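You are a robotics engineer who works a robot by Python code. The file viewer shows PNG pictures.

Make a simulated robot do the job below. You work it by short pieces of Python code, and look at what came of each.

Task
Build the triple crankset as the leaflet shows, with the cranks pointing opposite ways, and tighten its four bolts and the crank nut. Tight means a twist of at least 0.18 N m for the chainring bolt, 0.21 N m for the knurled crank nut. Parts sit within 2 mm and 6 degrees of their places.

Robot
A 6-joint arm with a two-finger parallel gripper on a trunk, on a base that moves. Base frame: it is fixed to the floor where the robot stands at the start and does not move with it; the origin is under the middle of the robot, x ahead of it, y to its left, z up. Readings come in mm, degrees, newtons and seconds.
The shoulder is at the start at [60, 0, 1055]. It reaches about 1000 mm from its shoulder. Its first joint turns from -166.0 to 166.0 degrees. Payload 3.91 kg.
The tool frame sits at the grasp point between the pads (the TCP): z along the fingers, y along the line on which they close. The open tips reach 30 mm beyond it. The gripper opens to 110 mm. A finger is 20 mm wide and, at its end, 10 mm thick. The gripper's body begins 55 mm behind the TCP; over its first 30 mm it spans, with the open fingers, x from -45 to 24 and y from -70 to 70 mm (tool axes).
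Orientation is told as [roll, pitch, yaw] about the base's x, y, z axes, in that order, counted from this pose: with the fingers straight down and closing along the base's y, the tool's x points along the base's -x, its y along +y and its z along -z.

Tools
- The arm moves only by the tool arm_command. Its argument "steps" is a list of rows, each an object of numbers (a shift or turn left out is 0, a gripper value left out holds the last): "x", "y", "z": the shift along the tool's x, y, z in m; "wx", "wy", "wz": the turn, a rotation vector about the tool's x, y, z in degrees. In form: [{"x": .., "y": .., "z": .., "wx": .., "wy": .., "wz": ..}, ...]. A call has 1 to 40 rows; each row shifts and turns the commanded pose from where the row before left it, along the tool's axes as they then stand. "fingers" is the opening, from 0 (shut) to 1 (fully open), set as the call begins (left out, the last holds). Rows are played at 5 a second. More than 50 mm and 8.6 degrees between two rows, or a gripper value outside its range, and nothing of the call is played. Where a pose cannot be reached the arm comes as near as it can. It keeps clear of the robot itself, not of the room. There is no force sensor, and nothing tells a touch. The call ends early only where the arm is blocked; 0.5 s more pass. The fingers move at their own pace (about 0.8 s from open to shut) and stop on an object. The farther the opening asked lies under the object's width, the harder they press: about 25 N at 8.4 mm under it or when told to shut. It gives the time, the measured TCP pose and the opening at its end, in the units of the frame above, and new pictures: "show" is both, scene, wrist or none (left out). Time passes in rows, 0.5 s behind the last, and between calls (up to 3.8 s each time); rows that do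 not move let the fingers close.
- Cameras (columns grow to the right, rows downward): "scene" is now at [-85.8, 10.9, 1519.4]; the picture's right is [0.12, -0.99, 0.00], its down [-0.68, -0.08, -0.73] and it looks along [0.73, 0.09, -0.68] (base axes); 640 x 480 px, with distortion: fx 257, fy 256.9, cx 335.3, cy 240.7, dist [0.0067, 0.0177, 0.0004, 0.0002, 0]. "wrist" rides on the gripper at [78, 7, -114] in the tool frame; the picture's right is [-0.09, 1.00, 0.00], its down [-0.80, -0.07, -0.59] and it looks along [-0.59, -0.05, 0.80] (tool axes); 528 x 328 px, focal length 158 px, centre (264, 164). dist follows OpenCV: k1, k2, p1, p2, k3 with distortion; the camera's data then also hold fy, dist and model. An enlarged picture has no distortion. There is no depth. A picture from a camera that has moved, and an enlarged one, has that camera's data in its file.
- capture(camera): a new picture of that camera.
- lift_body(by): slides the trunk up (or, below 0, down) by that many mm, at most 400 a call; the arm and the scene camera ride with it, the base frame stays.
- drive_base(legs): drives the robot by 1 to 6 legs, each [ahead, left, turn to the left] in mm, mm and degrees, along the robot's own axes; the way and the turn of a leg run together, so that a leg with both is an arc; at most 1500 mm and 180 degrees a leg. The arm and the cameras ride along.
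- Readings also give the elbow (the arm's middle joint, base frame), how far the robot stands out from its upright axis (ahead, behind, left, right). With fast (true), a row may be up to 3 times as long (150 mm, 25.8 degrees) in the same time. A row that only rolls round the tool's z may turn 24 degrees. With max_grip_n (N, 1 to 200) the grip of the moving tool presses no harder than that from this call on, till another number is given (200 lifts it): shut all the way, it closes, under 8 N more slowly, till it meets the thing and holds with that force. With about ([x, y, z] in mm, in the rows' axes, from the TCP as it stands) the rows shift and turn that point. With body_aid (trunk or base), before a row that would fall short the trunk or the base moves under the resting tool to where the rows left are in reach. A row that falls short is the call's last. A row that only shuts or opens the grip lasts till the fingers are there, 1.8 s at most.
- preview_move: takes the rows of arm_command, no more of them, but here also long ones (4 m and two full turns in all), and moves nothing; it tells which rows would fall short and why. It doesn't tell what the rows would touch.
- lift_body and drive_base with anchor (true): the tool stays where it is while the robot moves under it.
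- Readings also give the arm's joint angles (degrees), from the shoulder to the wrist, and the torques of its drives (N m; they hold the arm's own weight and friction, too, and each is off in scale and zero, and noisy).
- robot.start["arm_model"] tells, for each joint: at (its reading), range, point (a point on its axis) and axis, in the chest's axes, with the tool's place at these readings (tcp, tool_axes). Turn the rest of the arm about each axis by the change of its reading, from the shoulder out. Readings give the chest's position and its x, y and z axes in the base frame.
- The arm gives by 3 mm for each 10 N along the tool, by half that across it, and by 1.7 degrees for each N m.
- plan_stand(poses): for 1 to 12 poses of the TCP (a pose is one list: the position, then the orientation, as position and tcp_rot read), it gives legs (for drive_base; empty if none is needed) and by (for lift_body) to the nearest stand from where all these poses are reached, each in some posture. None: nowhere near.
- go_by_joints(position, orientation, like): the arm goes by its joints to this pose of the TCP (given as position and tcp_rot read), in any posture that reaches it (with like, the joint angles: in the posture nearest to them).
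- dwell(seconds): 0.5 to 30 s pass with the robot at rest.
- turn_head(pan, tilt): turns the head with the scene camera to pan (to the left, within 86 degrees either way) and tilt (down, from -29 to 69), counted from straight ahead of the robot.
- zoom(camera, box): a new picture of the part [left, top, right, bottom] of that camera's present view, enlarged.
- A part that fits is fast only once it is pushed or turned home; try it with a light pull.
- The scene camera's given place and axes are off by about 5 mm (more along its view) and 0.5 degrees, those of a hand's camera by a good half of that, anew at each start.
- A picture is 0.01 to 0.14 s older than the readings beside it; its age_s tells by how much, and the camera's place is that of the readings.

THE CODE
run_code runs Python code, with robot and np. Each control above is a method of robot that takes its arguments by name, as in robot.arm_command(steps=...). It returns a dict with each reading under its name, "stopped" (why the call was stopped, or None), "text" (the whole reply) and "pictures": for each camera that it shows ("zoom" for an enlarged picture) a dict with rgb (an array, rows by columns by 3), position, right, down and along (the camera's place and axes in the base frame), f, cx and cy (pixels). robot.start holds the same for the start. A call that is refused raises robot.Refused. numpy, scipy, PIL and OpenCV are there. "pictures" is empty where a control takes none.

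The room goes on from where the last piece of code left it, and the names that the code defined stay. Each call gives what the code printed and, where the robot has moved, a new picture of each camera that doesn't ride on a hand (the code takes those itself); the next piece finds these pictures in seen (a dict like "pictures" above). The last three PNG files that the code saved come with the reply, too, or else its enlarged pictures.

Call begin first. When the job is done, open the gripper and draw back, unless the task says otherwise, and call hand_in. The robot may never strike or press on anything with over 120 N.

Request:
begin()

```text
The code runs in /workdir/runs/start0.
clock: 0.0
position: [87.7, 327.3, 1266.1]
tcp_rot: [0.0, 0.0, 0.1]
finger_gap: 110.2
joint angles: [-96.4, 1.2, 0.0, 83.2, 0.0, 95.6, 96.2]
joint torques: [-0.24, -5.46, 0.8, -9.62, -1.07, -0.08, -0.05]
elbow: [65.0, -40.4, 1487.6]
trunk travel left (down, up): [-470.0, 70.0]
robot x, y, heading: [2.1, 0.3, 0.2]
stands out: [280.0, 280.0, 398.0, 280.0]
chest position: [-0.1, 1.3, 1054.4]
chest axes: [[1.0, 0.0, 0.0005], [0.0, 1.0, -0.0006], [-0.0005, 0.0006, 1.0]]
head pan, tilt: [6.7, 42.9]
at 0 s; pictures: scene
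```

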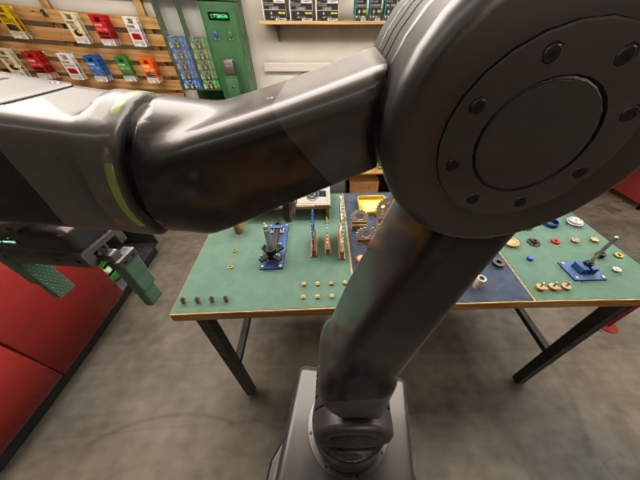

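```python
import json
for k,v in robot.start.items():
    if k!='pictures': print(k, v)
print({k:(v if k!='rgb' else v.shape) for k,v in robot.start['pictures']['scene'].items()})
z=robot.zoom(camera='scene', box=[160,170,400,330])
print(z['text'])
```

```text
stopped None
text clock: 0.0
position: [87.7, 327.3, 1266.1]
tcp_rot: [0.0, 0.0, 0.1]
finger_gap: 110.2
joint angles: [-96.4, 1.2, 0.0, 83.2, 0.0, 95.6, 96.2]
joint torques: [-0.24, -5.46, 0.8, -9.62, -1.07, -0.08, -0.05]
elbow: [65.0, -40.4, 1487.6]
trunk travel left (down, up): [-470.0, 70.0]
robot x, y, heading: [2.1, 0.3, 0.2]
stands out: [280.0, 280.0, 398.0, 280.0]
chest position: [-0.1, 1.3, 1054.4]
chest axes: [[1.0, 0.0, 0.0005], [0.0, 1.0, -0.0006], [-0.0005, 0.0006, 1.0]]
head pan, tilt: [6.7, 42.9]
clock 0.0
position [87.7, 327.3, 1266.1]
tcp_rot [0.0, 0.0, 0.1]
finger_gap 110.2
joint angles [-96.4, 1.2, 0.0, 83.2, 0.0, 95.6, 96.2]
joint torques [-0.24, -5.46, 0.8, -9.62, -1.07, -0.08, -0.05]
elbow [65.0, -40.4, 1487.6]
trunk travel left (down, up) [-470.0, 70.0]
robot x, y, heading [2.1, 0.3, 0.2]
stands out [280.0, 280.0, 398.0, 280.0]
chest position [-0.1, 1.3, 1054.4]
chest axes [[1.0, 0.0, 0.0005], [0.0, 1.0, -0.0006], [-0.0005, 0.0006, 1.0]]
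head pan, tilt [6.7, 42.9]
arm_model {'at': [-96.35, 1.15, 0.0, 83.15, -0.01, 95.65, 96.22], 'range': [[-164.0, 164.0], [-84.0, 118.0], [0.0, 0.0], [2.0, 152.0], [-164.0, 164.0], [-115.0, 115.0], [-172.0, 172.0]], 'point': [[60.4, -0.6, -179.9], [60.5, -0.7, 0.1], [60.3, 1.8, 129.1], [65.3, -42.0, 431.0], [52.1, 76.9, 392.7], [89.8, 326.2, 417.2], [89.8, 326.3, 347.2]], 'axis': [[-0.0005, 0.0006, -1.0], [-0.9939, -0.1106, 0.0004], [0.0, 0.0, 0.0], [-0.9939, -0.1106, 0.0004], [-0.11, 0.9889, 0.0999], [-0.9939, -0.1106, 0.0002], [-0.0004, 0.0014, -1.0]], 'slides': [False, False, False, False, False, False, False], 'tcp': [89.7, 326.4, 212.2], 'tool_axes': [[-1.0, -0.0023, 0.0004], [-0.0023, 1.0, 0.0014], [-0.0004, 0.0014, -1.0]]}
{'position': array([ -85.8,   10.9, 1519.4]), 'right': array([ 1.166e-01, -9.932e-01,  7.000e-04]), 'down': array([-0.6754, -0.0798, -0.7331]), 'along': array([ 0.7282,  0.085 , -0.6801]), 'f': 257.0, 'cx': 335.3, 'cy': 240.7, 'fy': 256.9, 'dist': array([0.0067, 0.0177, 0.0004, 0.0002, 0.    ]), 'model': 'radial', 'age_s': 0.038, 'rgb': (480, 640, 3)}
2.68 times; it has an f, cx and cy of its own
at 0 s; pictures: 002_zoom.png
```

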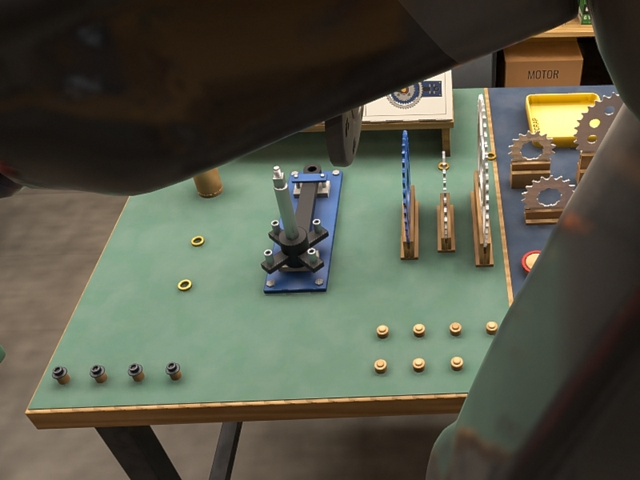

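```python
import numpy as np, cv2
from PIL import Image
from scipy.spatial.transform import Rotation as Rot
R0=np.diag([-1.,1.,-1.])
def rpy2R(rpy): return Rot.from_euler('xyz',rpy,degrees=True).as_matrix()@R0
def R2rpy(R): return Rot.from_matrix(R@R0.T).as_euler('xyz',degrees=True)
def save(p,name,scale=1):
    im=Image.fromarray(p['rgb'] if isinstance(p,dict) else p)
    if scale!=1: im=im.resize((int(im.width*scale),int(im.height*scale)),Image.LANCZOS)
    im.save(name)
def ray(p,u,v):
    x=(u-p['cx'])/p['f']; y=(v-p['cy'])/p.get('fy',p['f'])
    d=p.get('dist')
    if d is not None and np.any(np.array(d)!=0):
        K=np.array([[p['f'],0,p['cx']],[0,p.get('fy',p['f']),p['cy']],[0,0,1.]])
        x,y=cv2.undistortPoints(np.array([[[u,v]]],float),K,np.array(d,float))[0,0]
    r=np.array(p['along'])+x*np.array(p['right'])+y*np.array(p['down'])
    return np.array(p['position'],float), r/np.linalg.norm(r)
def onz(p,u,v,z):
    o,r=ray(p,u,v); return o+r*(z-o[2])/r[2]
def proj(p,P):
    P=np.atleast_2d(np.array(P,float))-np.array(p['position'])
    c=np.stack([P@p['right'],P@p['down'],P@p['along']],1)
    x=c[:,0]/c[:,2]; y=c[:,1]/c[:,2]
    d=p.get('dist')
    if d is not None:
        k1,k2,p1,p2,k3=d; r2=x*x+y*y; g=1+k1*r2+k2*r2**2+k3*r2**3
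        x,y=x*g+2*p1*x*y+p2*(r2+2*x*x), y*g+p1*(r2+2*y*y)+2*p2*x*y
    return np.stack([x*p['f']+p['cx'],y*p.get('fy',p['f'])+p['cy']],1)
def tri(obs):
    A=np.zeros((3,3));b=np.zeros(3); rs=[]
    for p,u,v in obs:
        o,r=ray(p,u,v); M=np.eye(3)-np.outer(r,r); A+=M;b+=M@o; rs.append((o,r))
    X=np.linalg.solve(A,b)
    return X,[float(np.linalg.norm(np.cross(X-o,r))) for o,r in rs]
c=robot.capture(camera='wrist')
print(c['text']); print({k:(v if k!='rgb' else v.shape) for k,v in c['pictures']['wrist'].items()})
save(c['pictures']['wrist'],'w.png',2)
z0=z['pictures']['zoom']
print({k:(v if k!='rgb' else v.shape) for k,v in z0.items()})
s0=robot.start['pictures']['scene']
for h in (750,800,850,900): print(h,onz(s0,170,316,h),onz(s0,640,300,h),onz(s0,272,255,h))
```

```text
taken
{'position': array([  10.4,  334.2, 1379.3]), 'right': array([8.620e-02, 9.963e-01, 4.000e-04]), 'down': array([ 0.8005, -0.0695,  0.5953]), 'along': array([ 0.5931, -0.0509, -0.8035]), 'f': 158.2, 'cx': 264.0, 'cy': 164.0, 'age_s': 0.021, 'rgb': (328, 528, 3)}
{'position': array([ -85.8,   10.9, 1519.4]), 'right': array([ 1.166e-01, -9.932e-01,  7.000e-04]), 'down': array([-0.6754, -0.0798, -0.7331]), 'along': array([ 0.7282,  0.085 , -0.6801]), 'f': 688.6, 'cx': 466.6, 'cy': 215.1, 'age_s': 0.038, 'rgb': (480, 640, 3)}
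750 [308.00143543 610.04878439 750.        ] [ 564.88409708 -961.05395478  750.        ] [620.52400271 357.79737764 750.        ]
800 [282.40997225 571.11267935 800.        ] [ 522.5989335 -897.8908436  800.       ] [574.62304075 335.25400763 800.        ]
850 [256.81850907 532.1765743  850.        ] [ 480.31376993 -834.72773243  850.        ] [528.72207878 312.71063763 850.        ]
900 [231.22704589 493.24046926 900.        ] [ 438.02860635 -771.56462125  900.        ] [482.82111682 290.16726762 900.        ]
at 0 s; pictures: w.png
```

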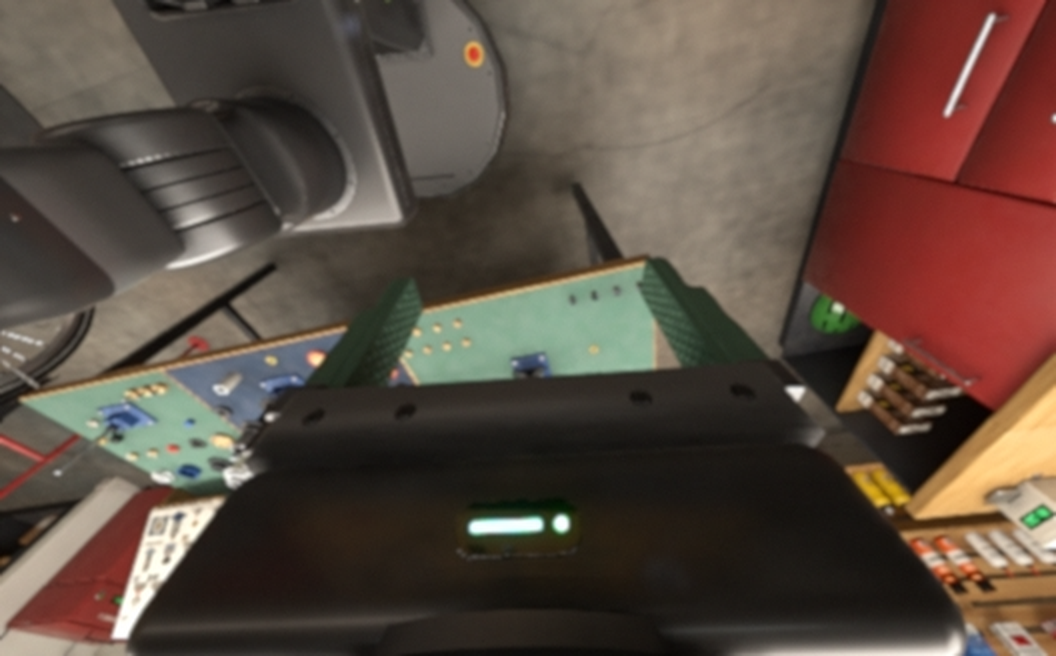

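```python
a=robot.turn_head(pan=60,tilt=35); save(a['pictures']['scene'],'a.png',1.5)
b=robot.turn_head(pan=-60,tilt=35); save(b['pictures']['scene'],'b.png',1.5)
print(a['text'])
print(a['pictures']['scene']['position'],b['pictures']['scene']['position'])
```

```text
clock: 1.6
position: [88.2, 327.3, 1265.8]
tcp_rot: [0.0, -0.1, 0.1]
finger_gap: 110.2
joint angles: [-96.3, 1.2, 0.0, 83.2, 0.0, 95.6, 96.1]
joint torques: [-0.18, -5.41, 0.86, -9.39, -1.01, -0.05, -0.03]
elbow: [65.0, -40.4, 1487.6]
trunk travel left (down, up): [-470.0, 70.0]
robot x, y, heading: [2.1, 0.3, 0.2]
stands out: [280.0, 280.0, 398.0, 280.0]
chest position: [-0.1, 1.3, 1054.4]
chest axes: [[1.0, 0.0, 0.0005], [0.0, 1.0, -0.0007], [-0.0005, 0.0007, 1.0]]
head pan, tilt: [60.0, 34.9]
[-125.2   79.8 1531.6] [-125.2  -77.9 1531.7]
at 4 s; pictures: scene, a.png, b.png
```

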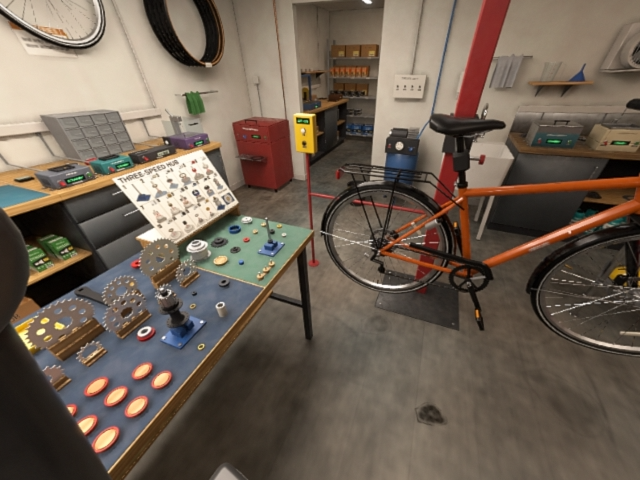

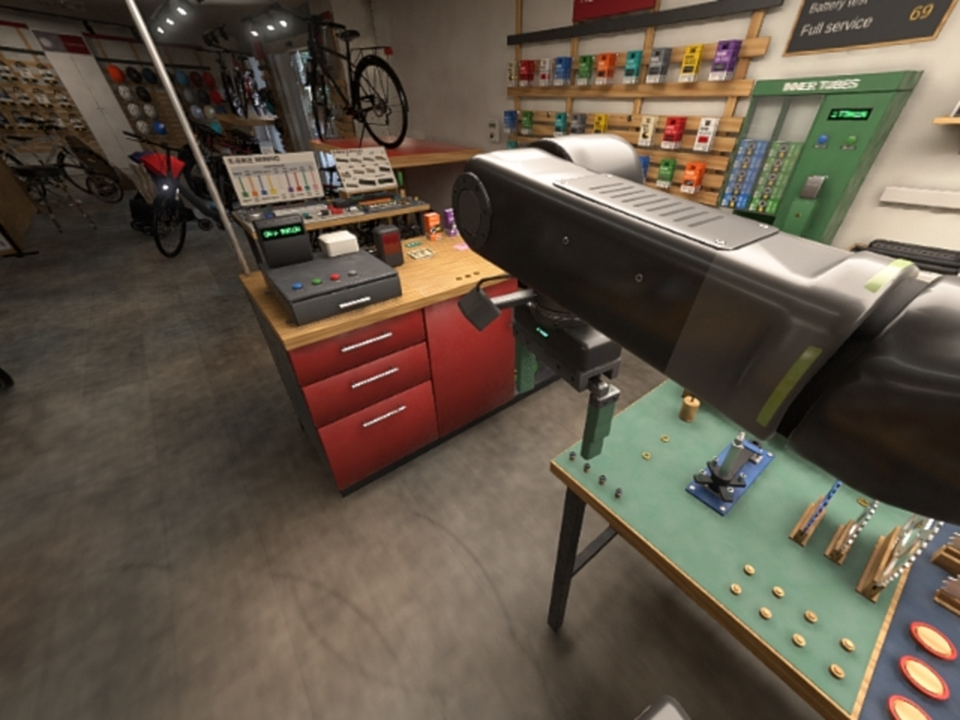

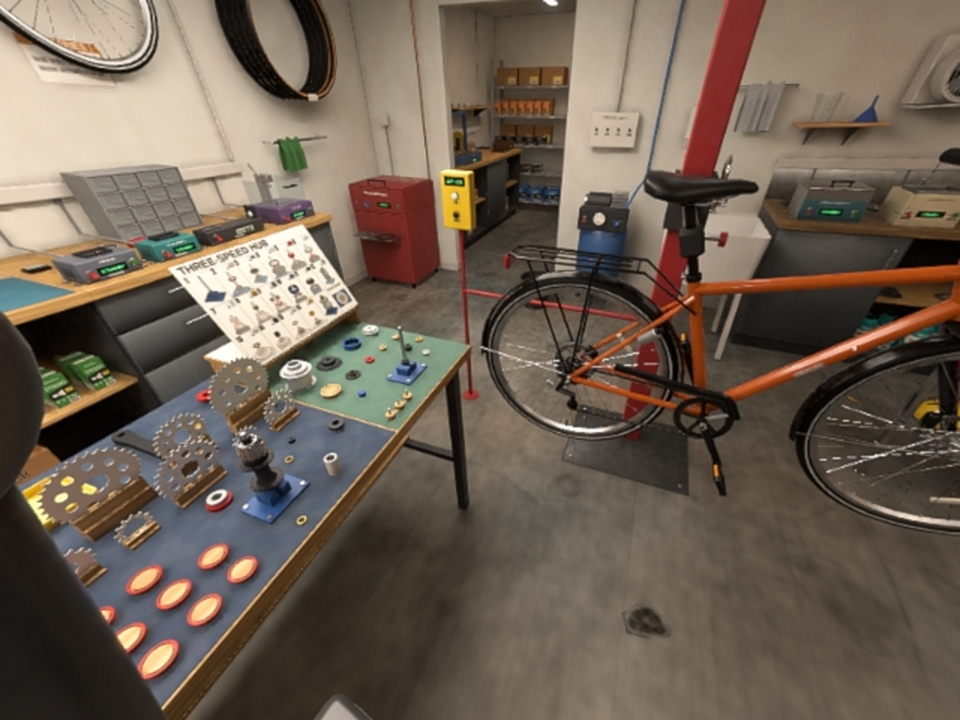

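```python
pa=a['pictures']['scene']
print(onz(pa,345/1.5,495/1.5,0), onz(pa,520/1.5,400/1.5,0), 'table leg', onz(pa,555/1.5,628/1.5,0))
# table corner by triangulation
print(tri([(pa,551/1.5,462/1.5),(s0,170,315.5),(c['pictures']['wrist'],647/2,258/2)]))
print(robot.preview_move(steps=[{'y':0.35,'z':0.1}])['text'])
```

```text
[-200.21296139 1406.71183196    0.        ] [ 856.39985388 1569.65034692    0.        ] table leg [319.95575447 487.11095437   0.        ]
(array([252.78168213, 520.31454891, 864.99194389]), [2.311355974645622, 2.422503576953127, 3.845998053476219])
every row is in reach
at 4 s; pictures: scene
```

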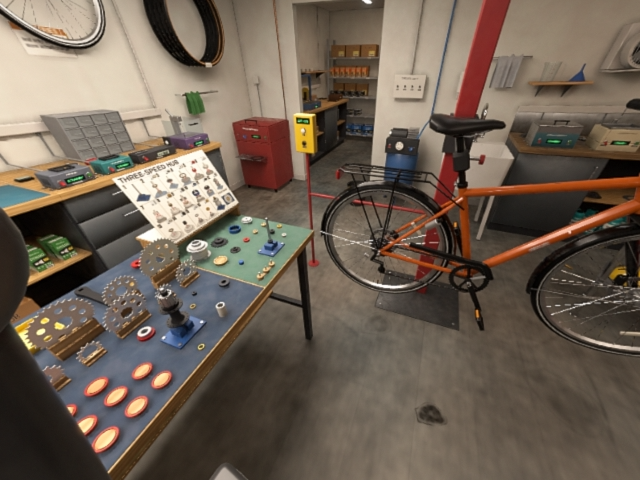

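```python
S={'last':b}
def pose(r=None):
    r=r or S['last']; return np.array(r['position'],float), rpy2R(r['tcp_rot'])
def mkrows(p0,Ra,p1,Rb,step=45.,ang=8.):
    rv=Rot.from_matrix(Ra.T@Rb).as_rotvec()
    n=int(max(1,np.ceil(np.linalg.norm(p1-p0)/step),np.ceil(np.degrees(np.linalg.norm(rv))/ang)))
    rows=[];R=Ra.copy(); dR=Rot.from_rotvec(rv/n).as_matrix(); w=np.degrees(rv/n)
    for i in range(n):
        t=R.T@((p1-p0)/n)/1000
        rows.append(dict(x=float(t[0]),y=float(t[1]),z=float(t[2]),wx=float(w[0]),wy=float(w[1]),wz=float(w[2])))
        R=R@dR
    return rows
def brief(r):
    return f"t={r['clock']} p={r['position']} rpy={r['tcp_rot']} gap={r['finger_gap']} q={r['joint angles']} stop={r['stopped']}"
def cmd(rows,verbose=True,**kw):
    r=robot.arm_command(steps=rows,**kw); S['last']=r
    if verbose: print(brief(r))
    return r
p0,Ra=pose()
r=cmd(mkrows(p0,Ra,np.array([60,780,1150.]),rpy2R([0,0,0])))
print(r['text'])
a=robot.turn_head(pan=22,tilt=42); S['last']=a
save(a['pictures']['scene'],'a.png',1.5)
```

```text
t=7.1 p=[63.5, 727.8, 1161.7] rpy=[0.1, 0.1, 0.1] gap=110.2 q=[-94.9, 64.7, 0.0, 3.9, 0.1, 111.1, 94.8] stop=None
clock: 7.1
position: [63.5, 727.8, 1161.7]
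tcp_rot: [0.1, 0.1, 0.1]
finger_gap: 110.2
joint angles: [-94.9, 64.7, 0.0, 3.9, 0.1, 111.1, 94.8]
joint torques: [-0.11, -28.63, 0.7, -9.41, -0.93, -0.03, -0.02]
elbow: [27.6, 368.3, 1281.3]
out of reach, approached as far as the arm can: row 10 (row 10: joint 3 at its end (1 is at the shoulder); short by 12.0 mm and 0.0 degrees)
joints allow a turn about the tool's z of: [70.0, -260.0]
trunk travel left (down, up): [-470.0, 70.0]
robot x, y, heading: [2.1, 0.3, 0.2]
stands out: [280.0, 280.0, 798.0, 280.0]
chest position: [-1.4, 2.1, 1054.7]
chest axes: [[1.0, 0.0, 0.0006], [0.0, 1.0, -0.0025], [-0.0006, 0.0025, 1.0]]
head pan, tilt: [-60.0, 34.9]
at 9 s; pictures: scene, a.png
```

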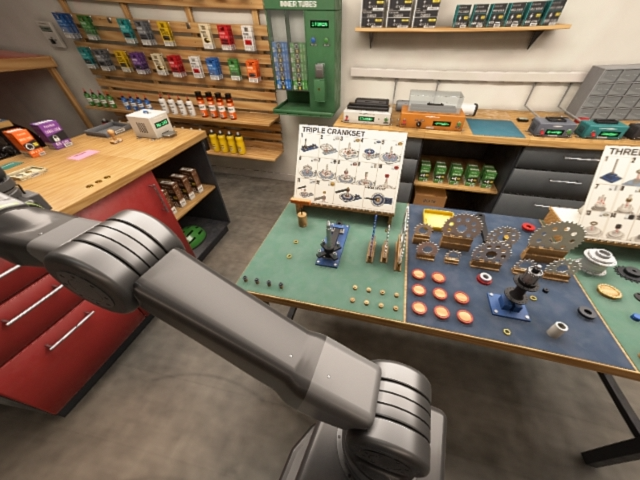

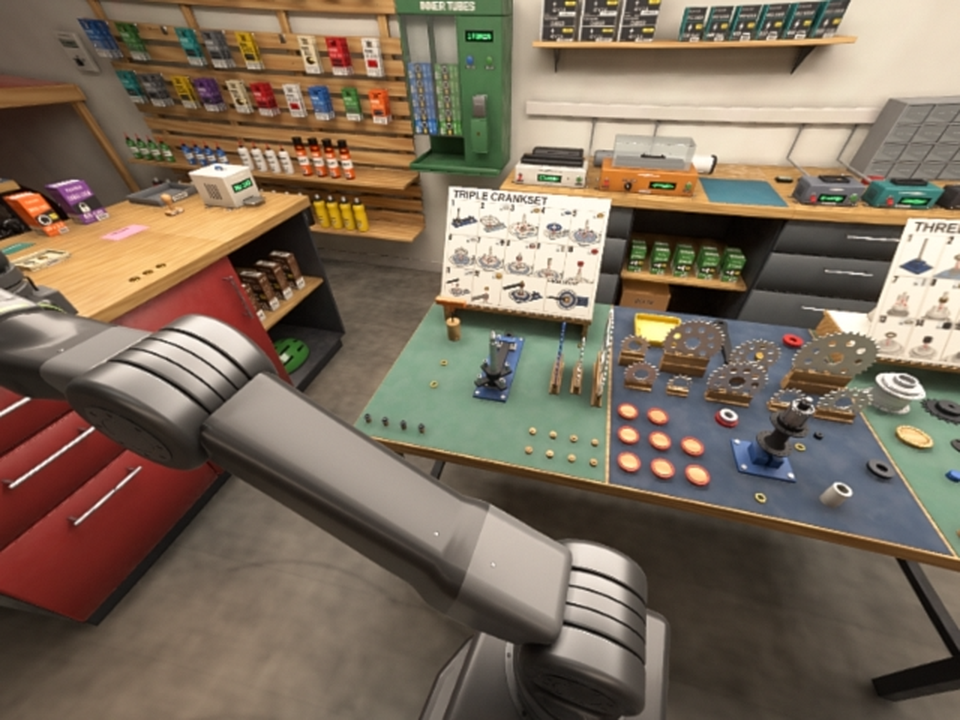

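```python
def zoom(box,name,cam='scene',scale=2):
    p=robot.zoom(camera=cam,box=[float(v) for v in box])['pictures']['zoom']; save(p,name,scale); return p
zl=zoom([285,120,415,217],'z1.png',scale=2.2)
zt=zoom([235,190,415,325],'z2.png',scale=2.2)
```

```text
at 9 s; pictures: z1.png, z2.png
```

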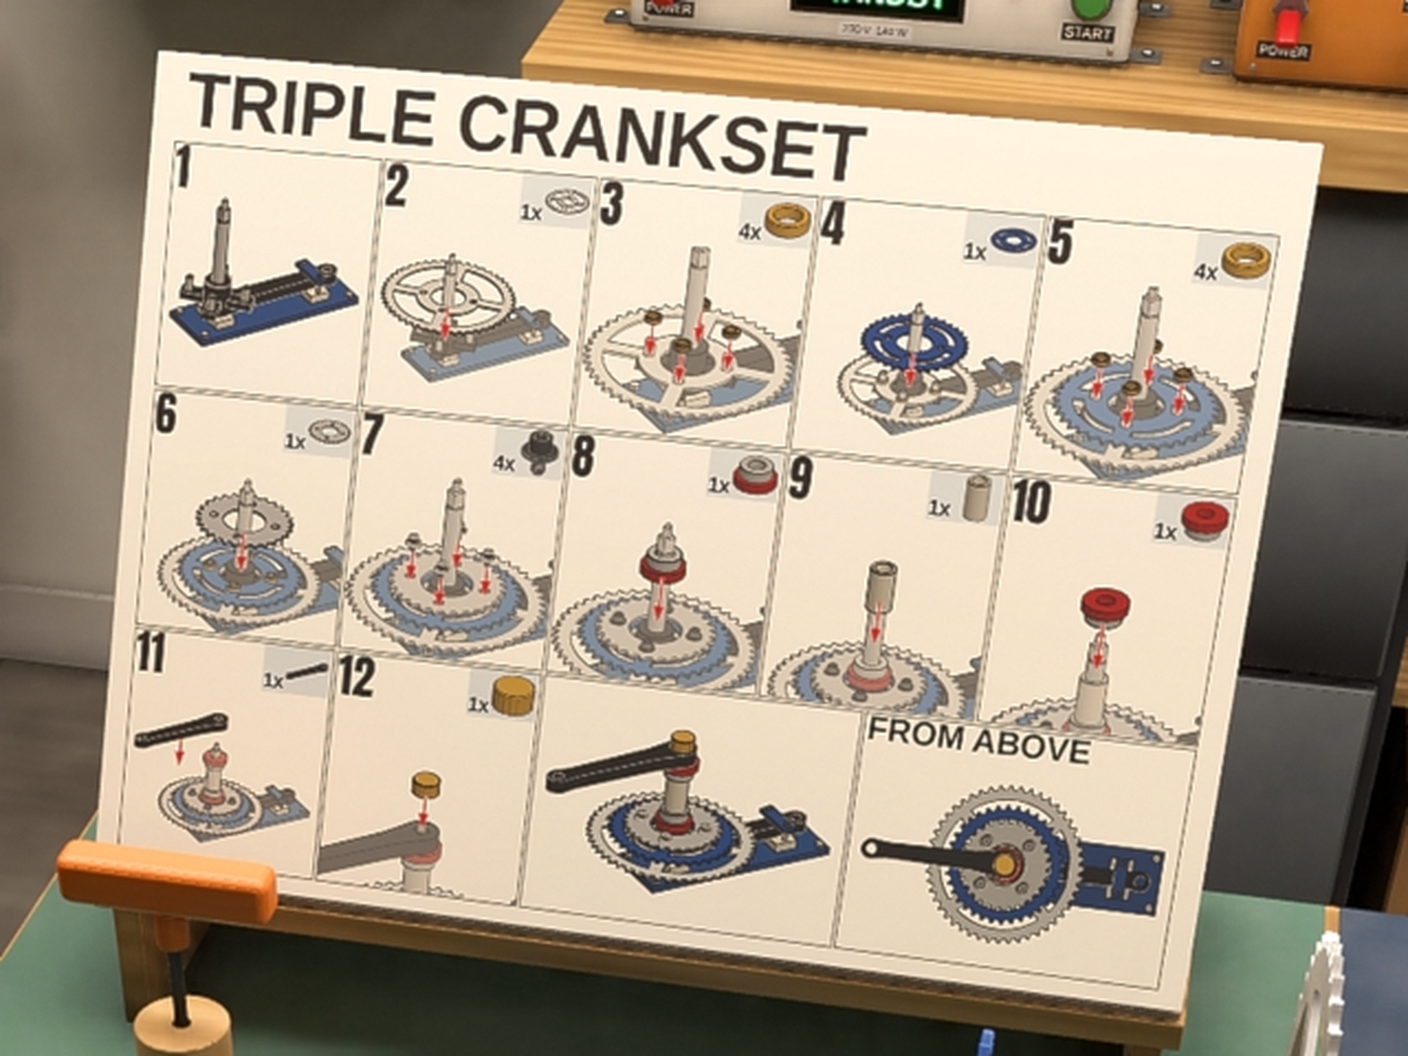

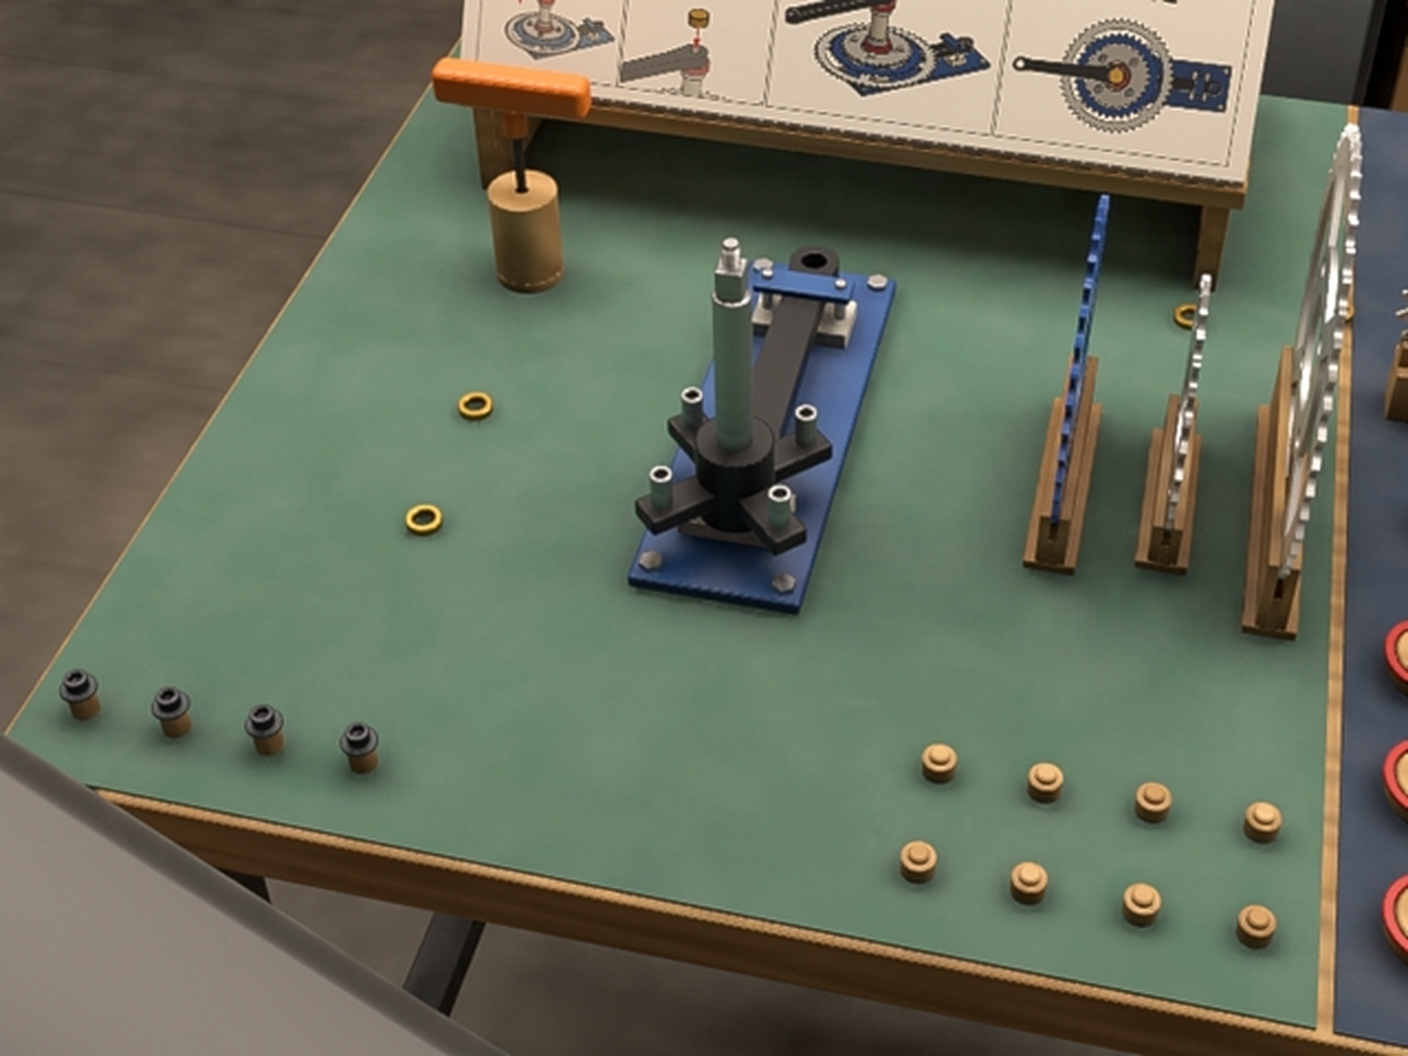

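```python
a=robot.turn_head(pan=-15,tilt=42); S['last']=a
save(a['pictures']['scene'],'a.png',1.5)
```

```text
at 11 s; pictures: scene, a.png
```

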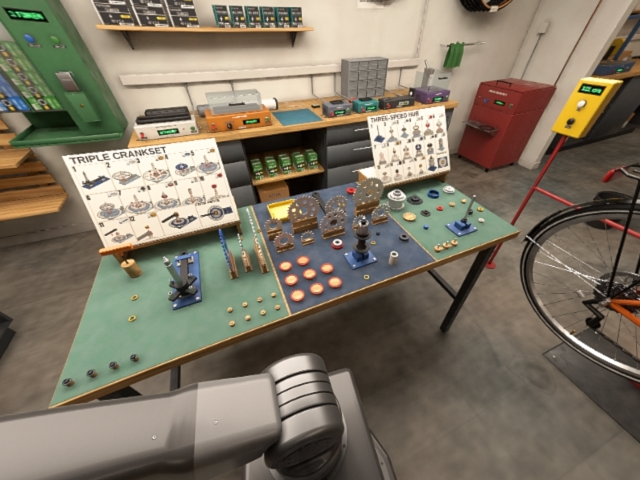

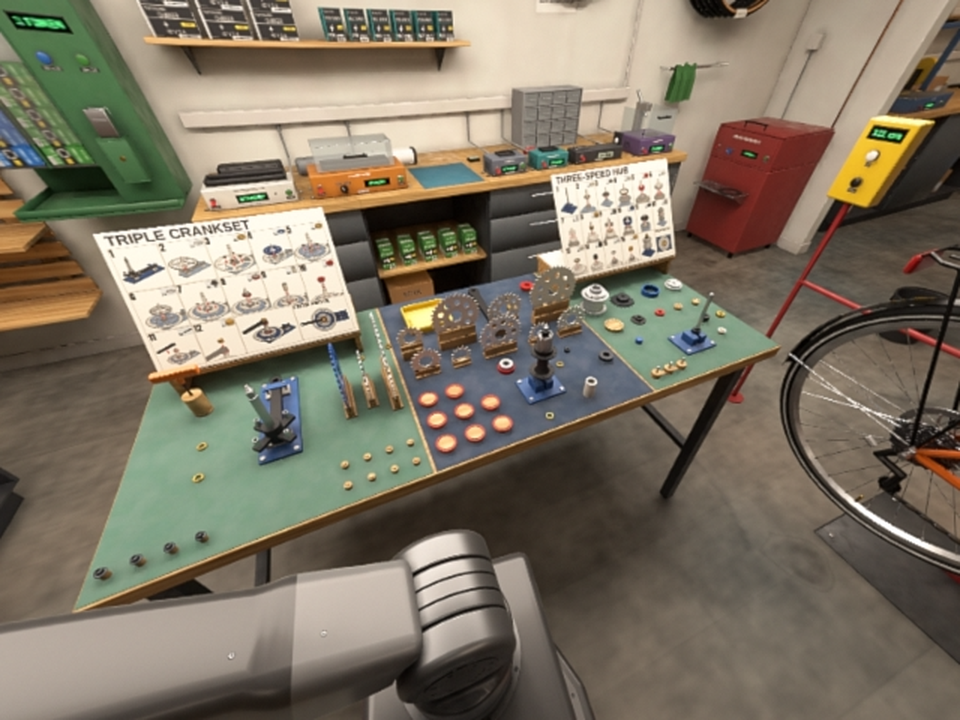

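```python
zA=zoom([235,180,365,277],'z1.png',scale=2.2)
zB=zoom([310,205,450,310],'z2.png',scale=2.2)
zC=zoom([375,165,525,277],'z3.png',scale=2.2)
```

```text
at 11 s; pictures: z1.png, z2.png, z3.png
```

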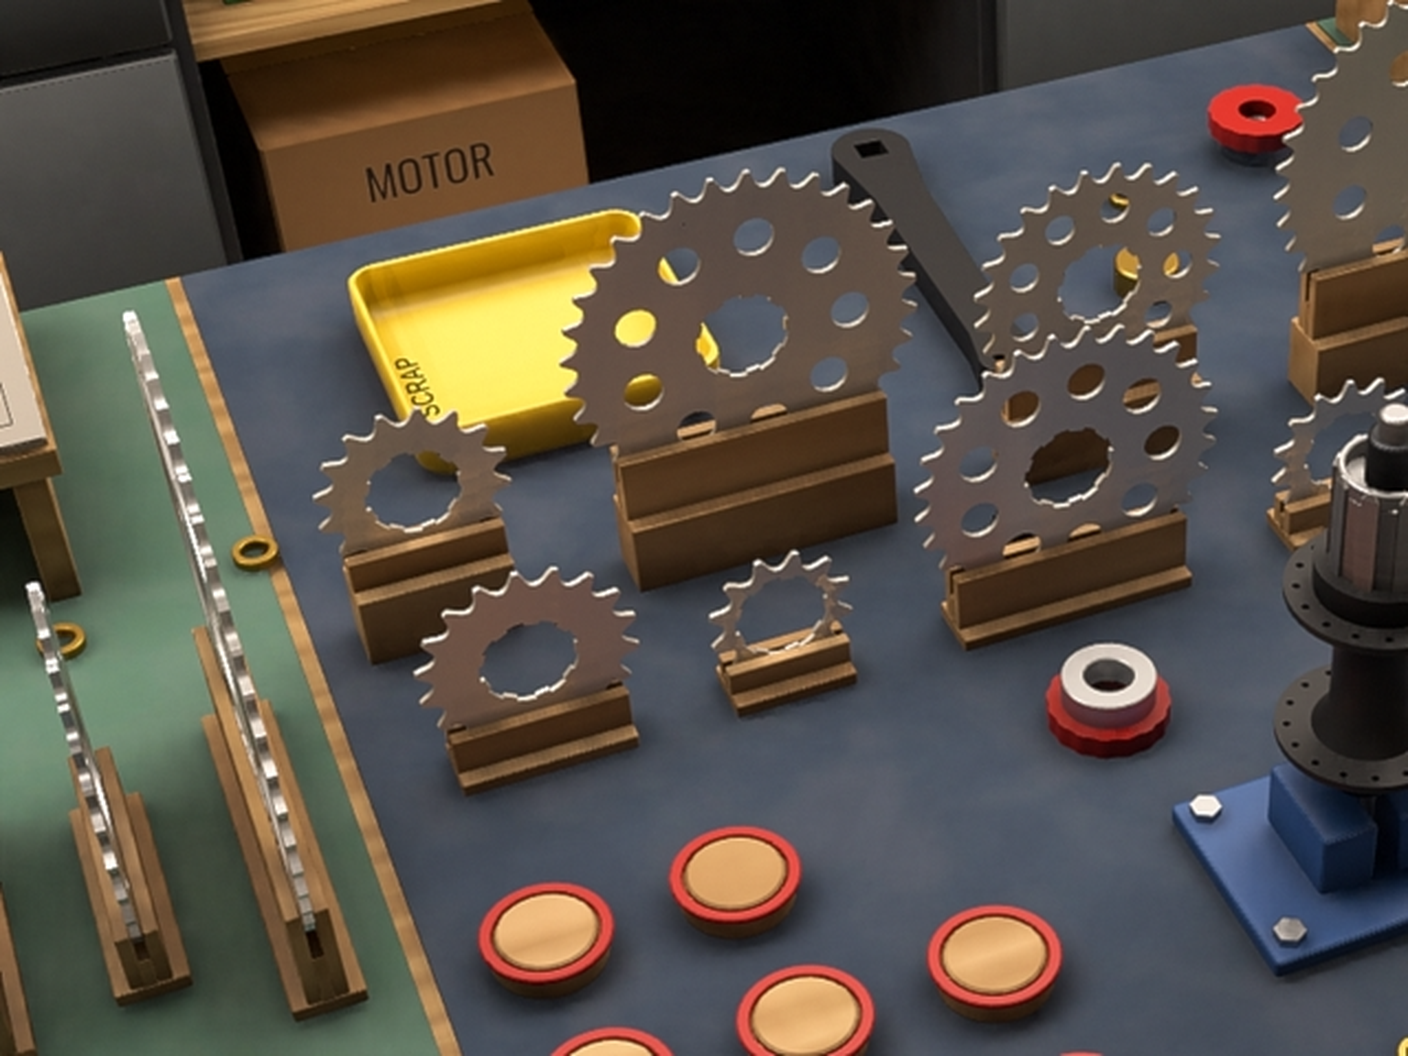

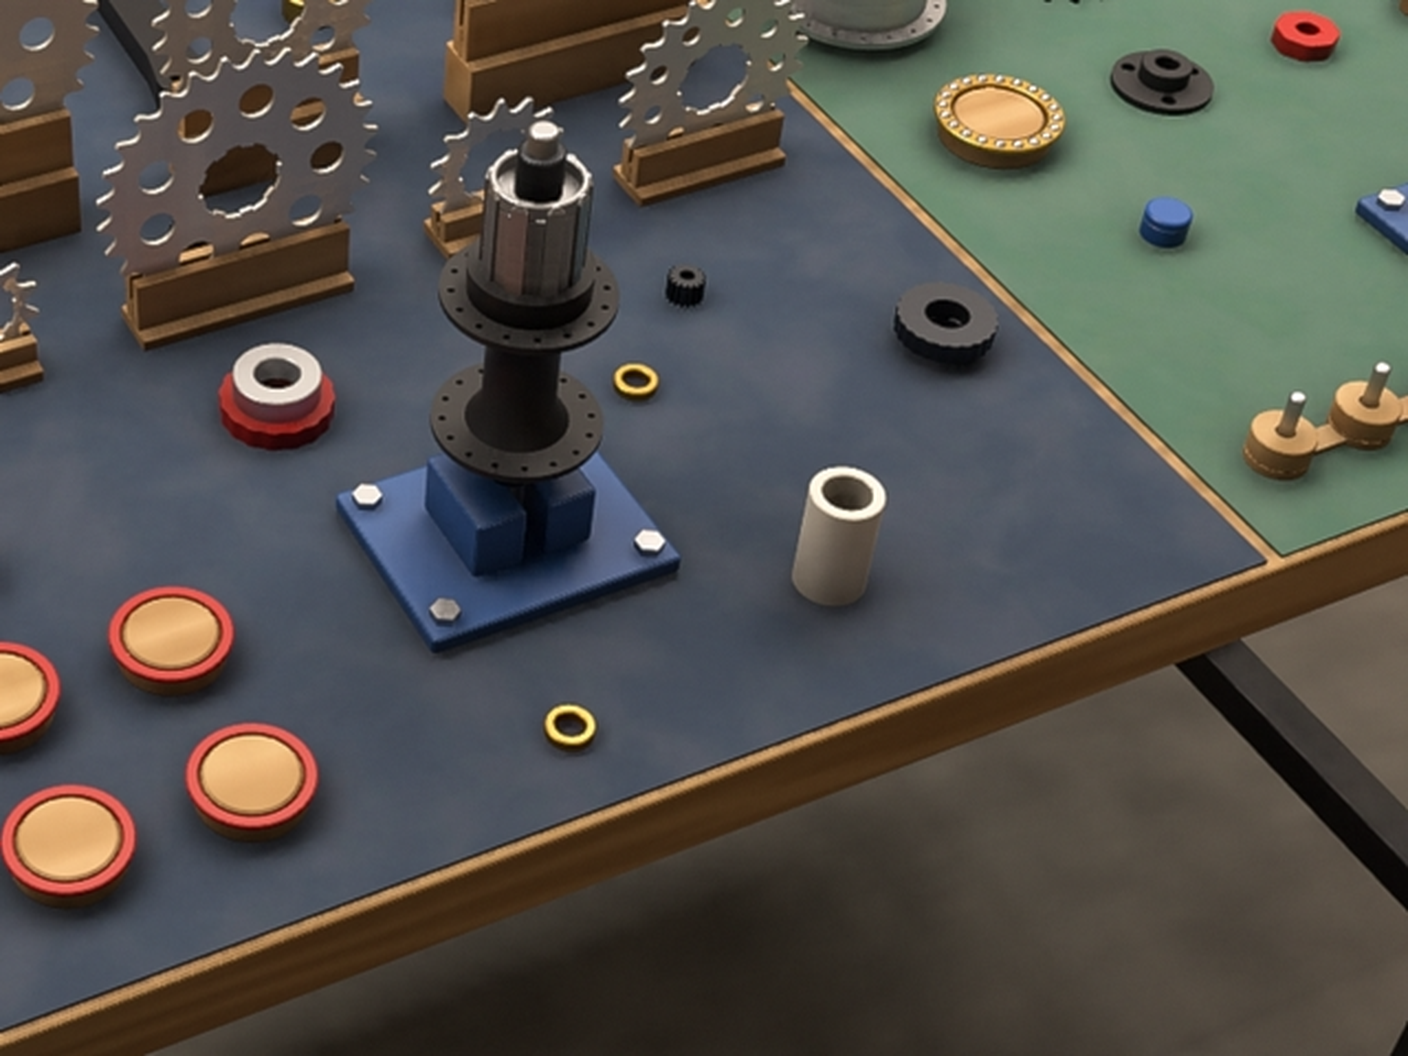

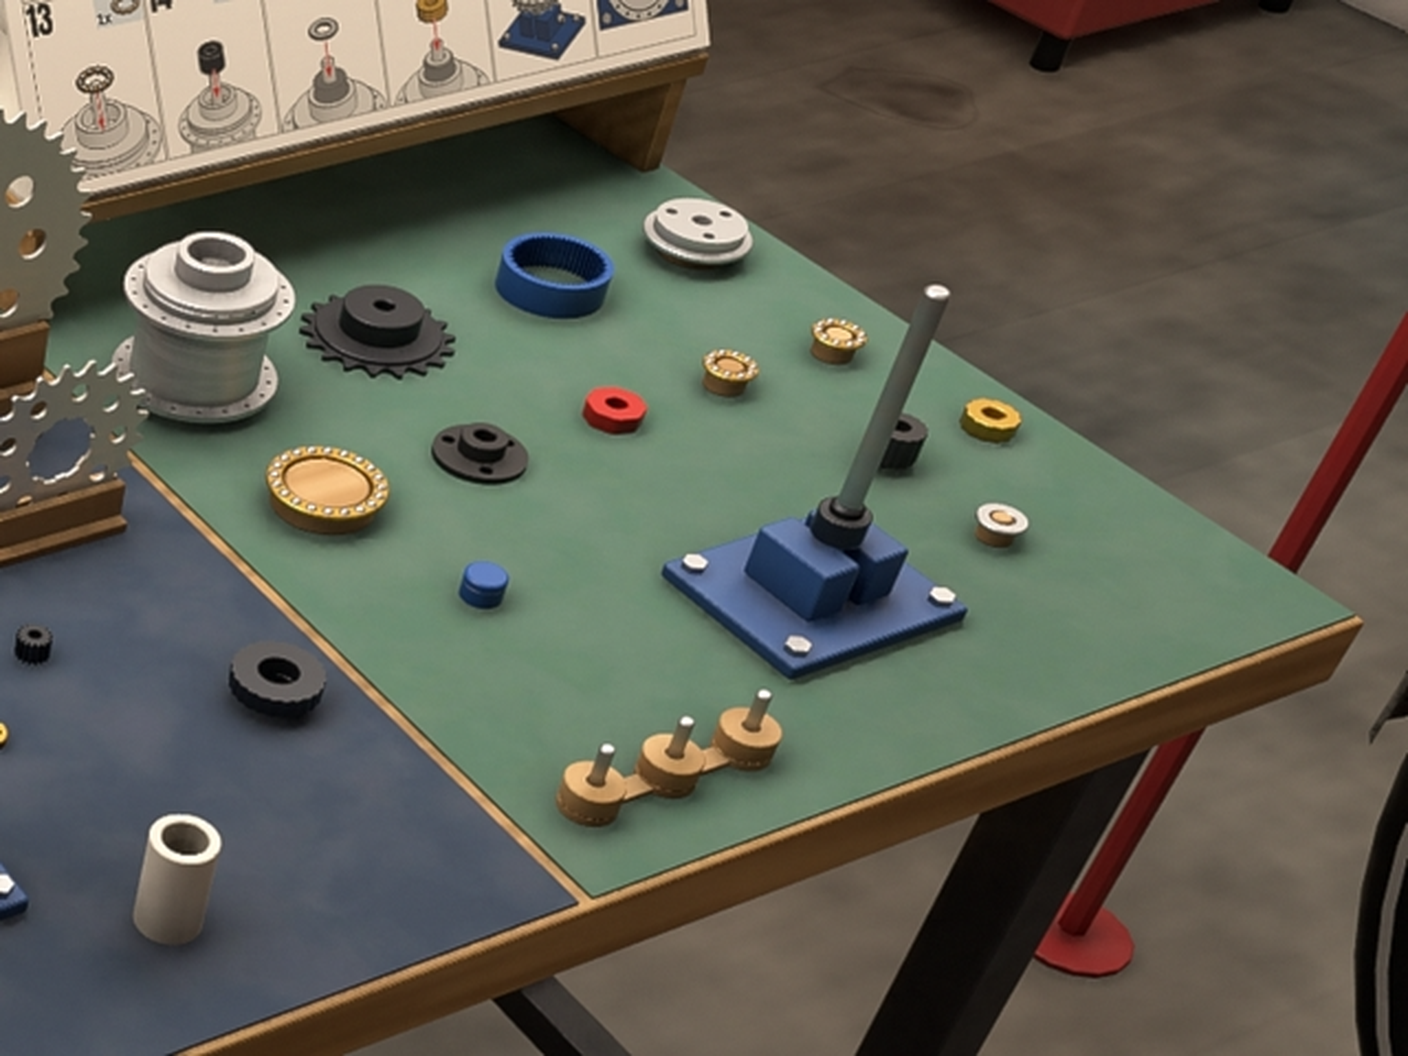

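```python
import time
ZT=865.
def oz(p,u,v,z=ZT,s=2.2): return np.round(onz(p,u/s,v/s,z),1)
print('spacers',oz(zt,475,405,868),oz(zt,424,519,868),oz(zA,255,551,868),oz(zA,62,638,868),oz(zB,636,380,868),oz(zB,570,724,868),oz(zA,1118,198,868))
print('nut?',oz(zA,1140,285,870))
print('cupA',oz(zA,1108,730,868),'cupB',oz(zA,1255,150,868),'sleeve',oz(zB,832,580))
print('crank',oz(zA,870,148,880),oz(zA,1000,360,880))
print('plate',oz(zt,630,585),oz(zt,798,613),oz(zt,896,292))
print('bolts',[oz(zt,u,v) for u,v in [(85,710),(175,728),(268,745),(363,765)]])
print('key holder',oz(zt,531,270))
print('racks',oz(zt,1048,570),oz(zt,1162,570),oz(zt,1270,635))
print('table front',oz(zC,1362,620),oz(zB,0,1030),oz(zt,100,790), 'back',oz(zA,180,278),oz(zA,1310,25))
a=robot.turn_head(pan=18,tilt=28); S['last']=a
save(a['pictures']['scene'],'a.png',1.5)
```

```text
spacers [518.8 442.8 868. ] [442.  427.1 868. ] [749.8  72.3 868. ] [717.9 140.3 868. ] [ 566.9 -341.5  868. ] [ 415.9 -260.1  868. ] [ 898.6 -296.7  868. ]
nut? [ 829.9 -287.1  870. ]
cupA [ 578.  -204.8  868. ] cupB [ 920.7 -365.4  868. ] sleeve [ 456.  -371.4  865. ]
crank [ 946.  -198.2  880. ] [ 779.9 -216.   880. ]
plate [443.1 324.6 865. ] [455.8 249.8 865. ] [680.7 285.1 865. ]
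bolts [array([294.2, 503.7, 865. ]), array([300.4, 463.7, 865. ]), array([307.3, 423.5, 865. ]), array([313.1, 382.3, 865. ])]
key holder [625.5 468.1 865. ]
racks [521.5 156.4 865. ] [540.7 109.4 865. ] [520.9  56.9 865. ]
table front [ 487.8 -933.1  865. ] [351.1 -58.7 865. ] [262.7 473.1 865. ] back [943.1  95.2 865. ] [1024.8 -425.6  865. ]
at 12 s; pictures: scene, a.png
```

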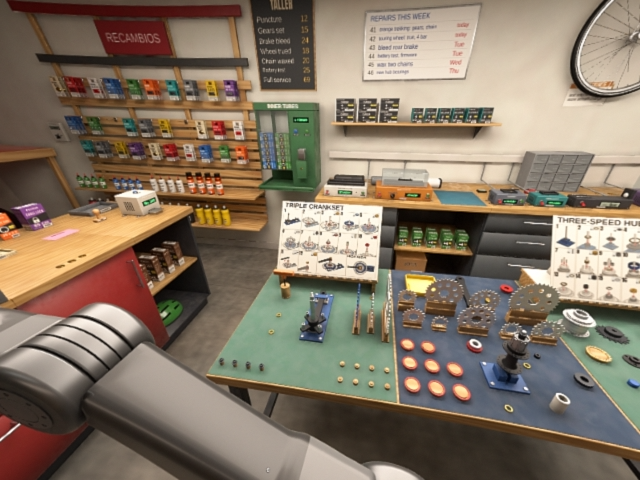

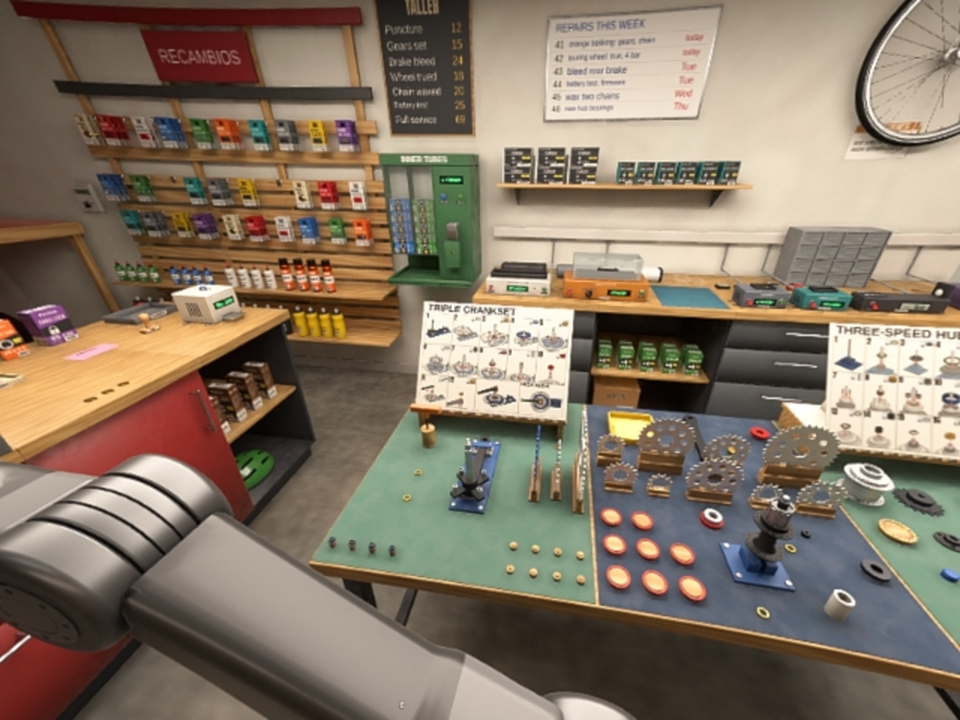

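```python
z1=zoom([318,208,386,259],'z1.png',scale=2)
z2=zoom([278,232,346,283],'z2.png',scale=2)
```

```text
at 12 s; pictures: z1.png, z2.png
```

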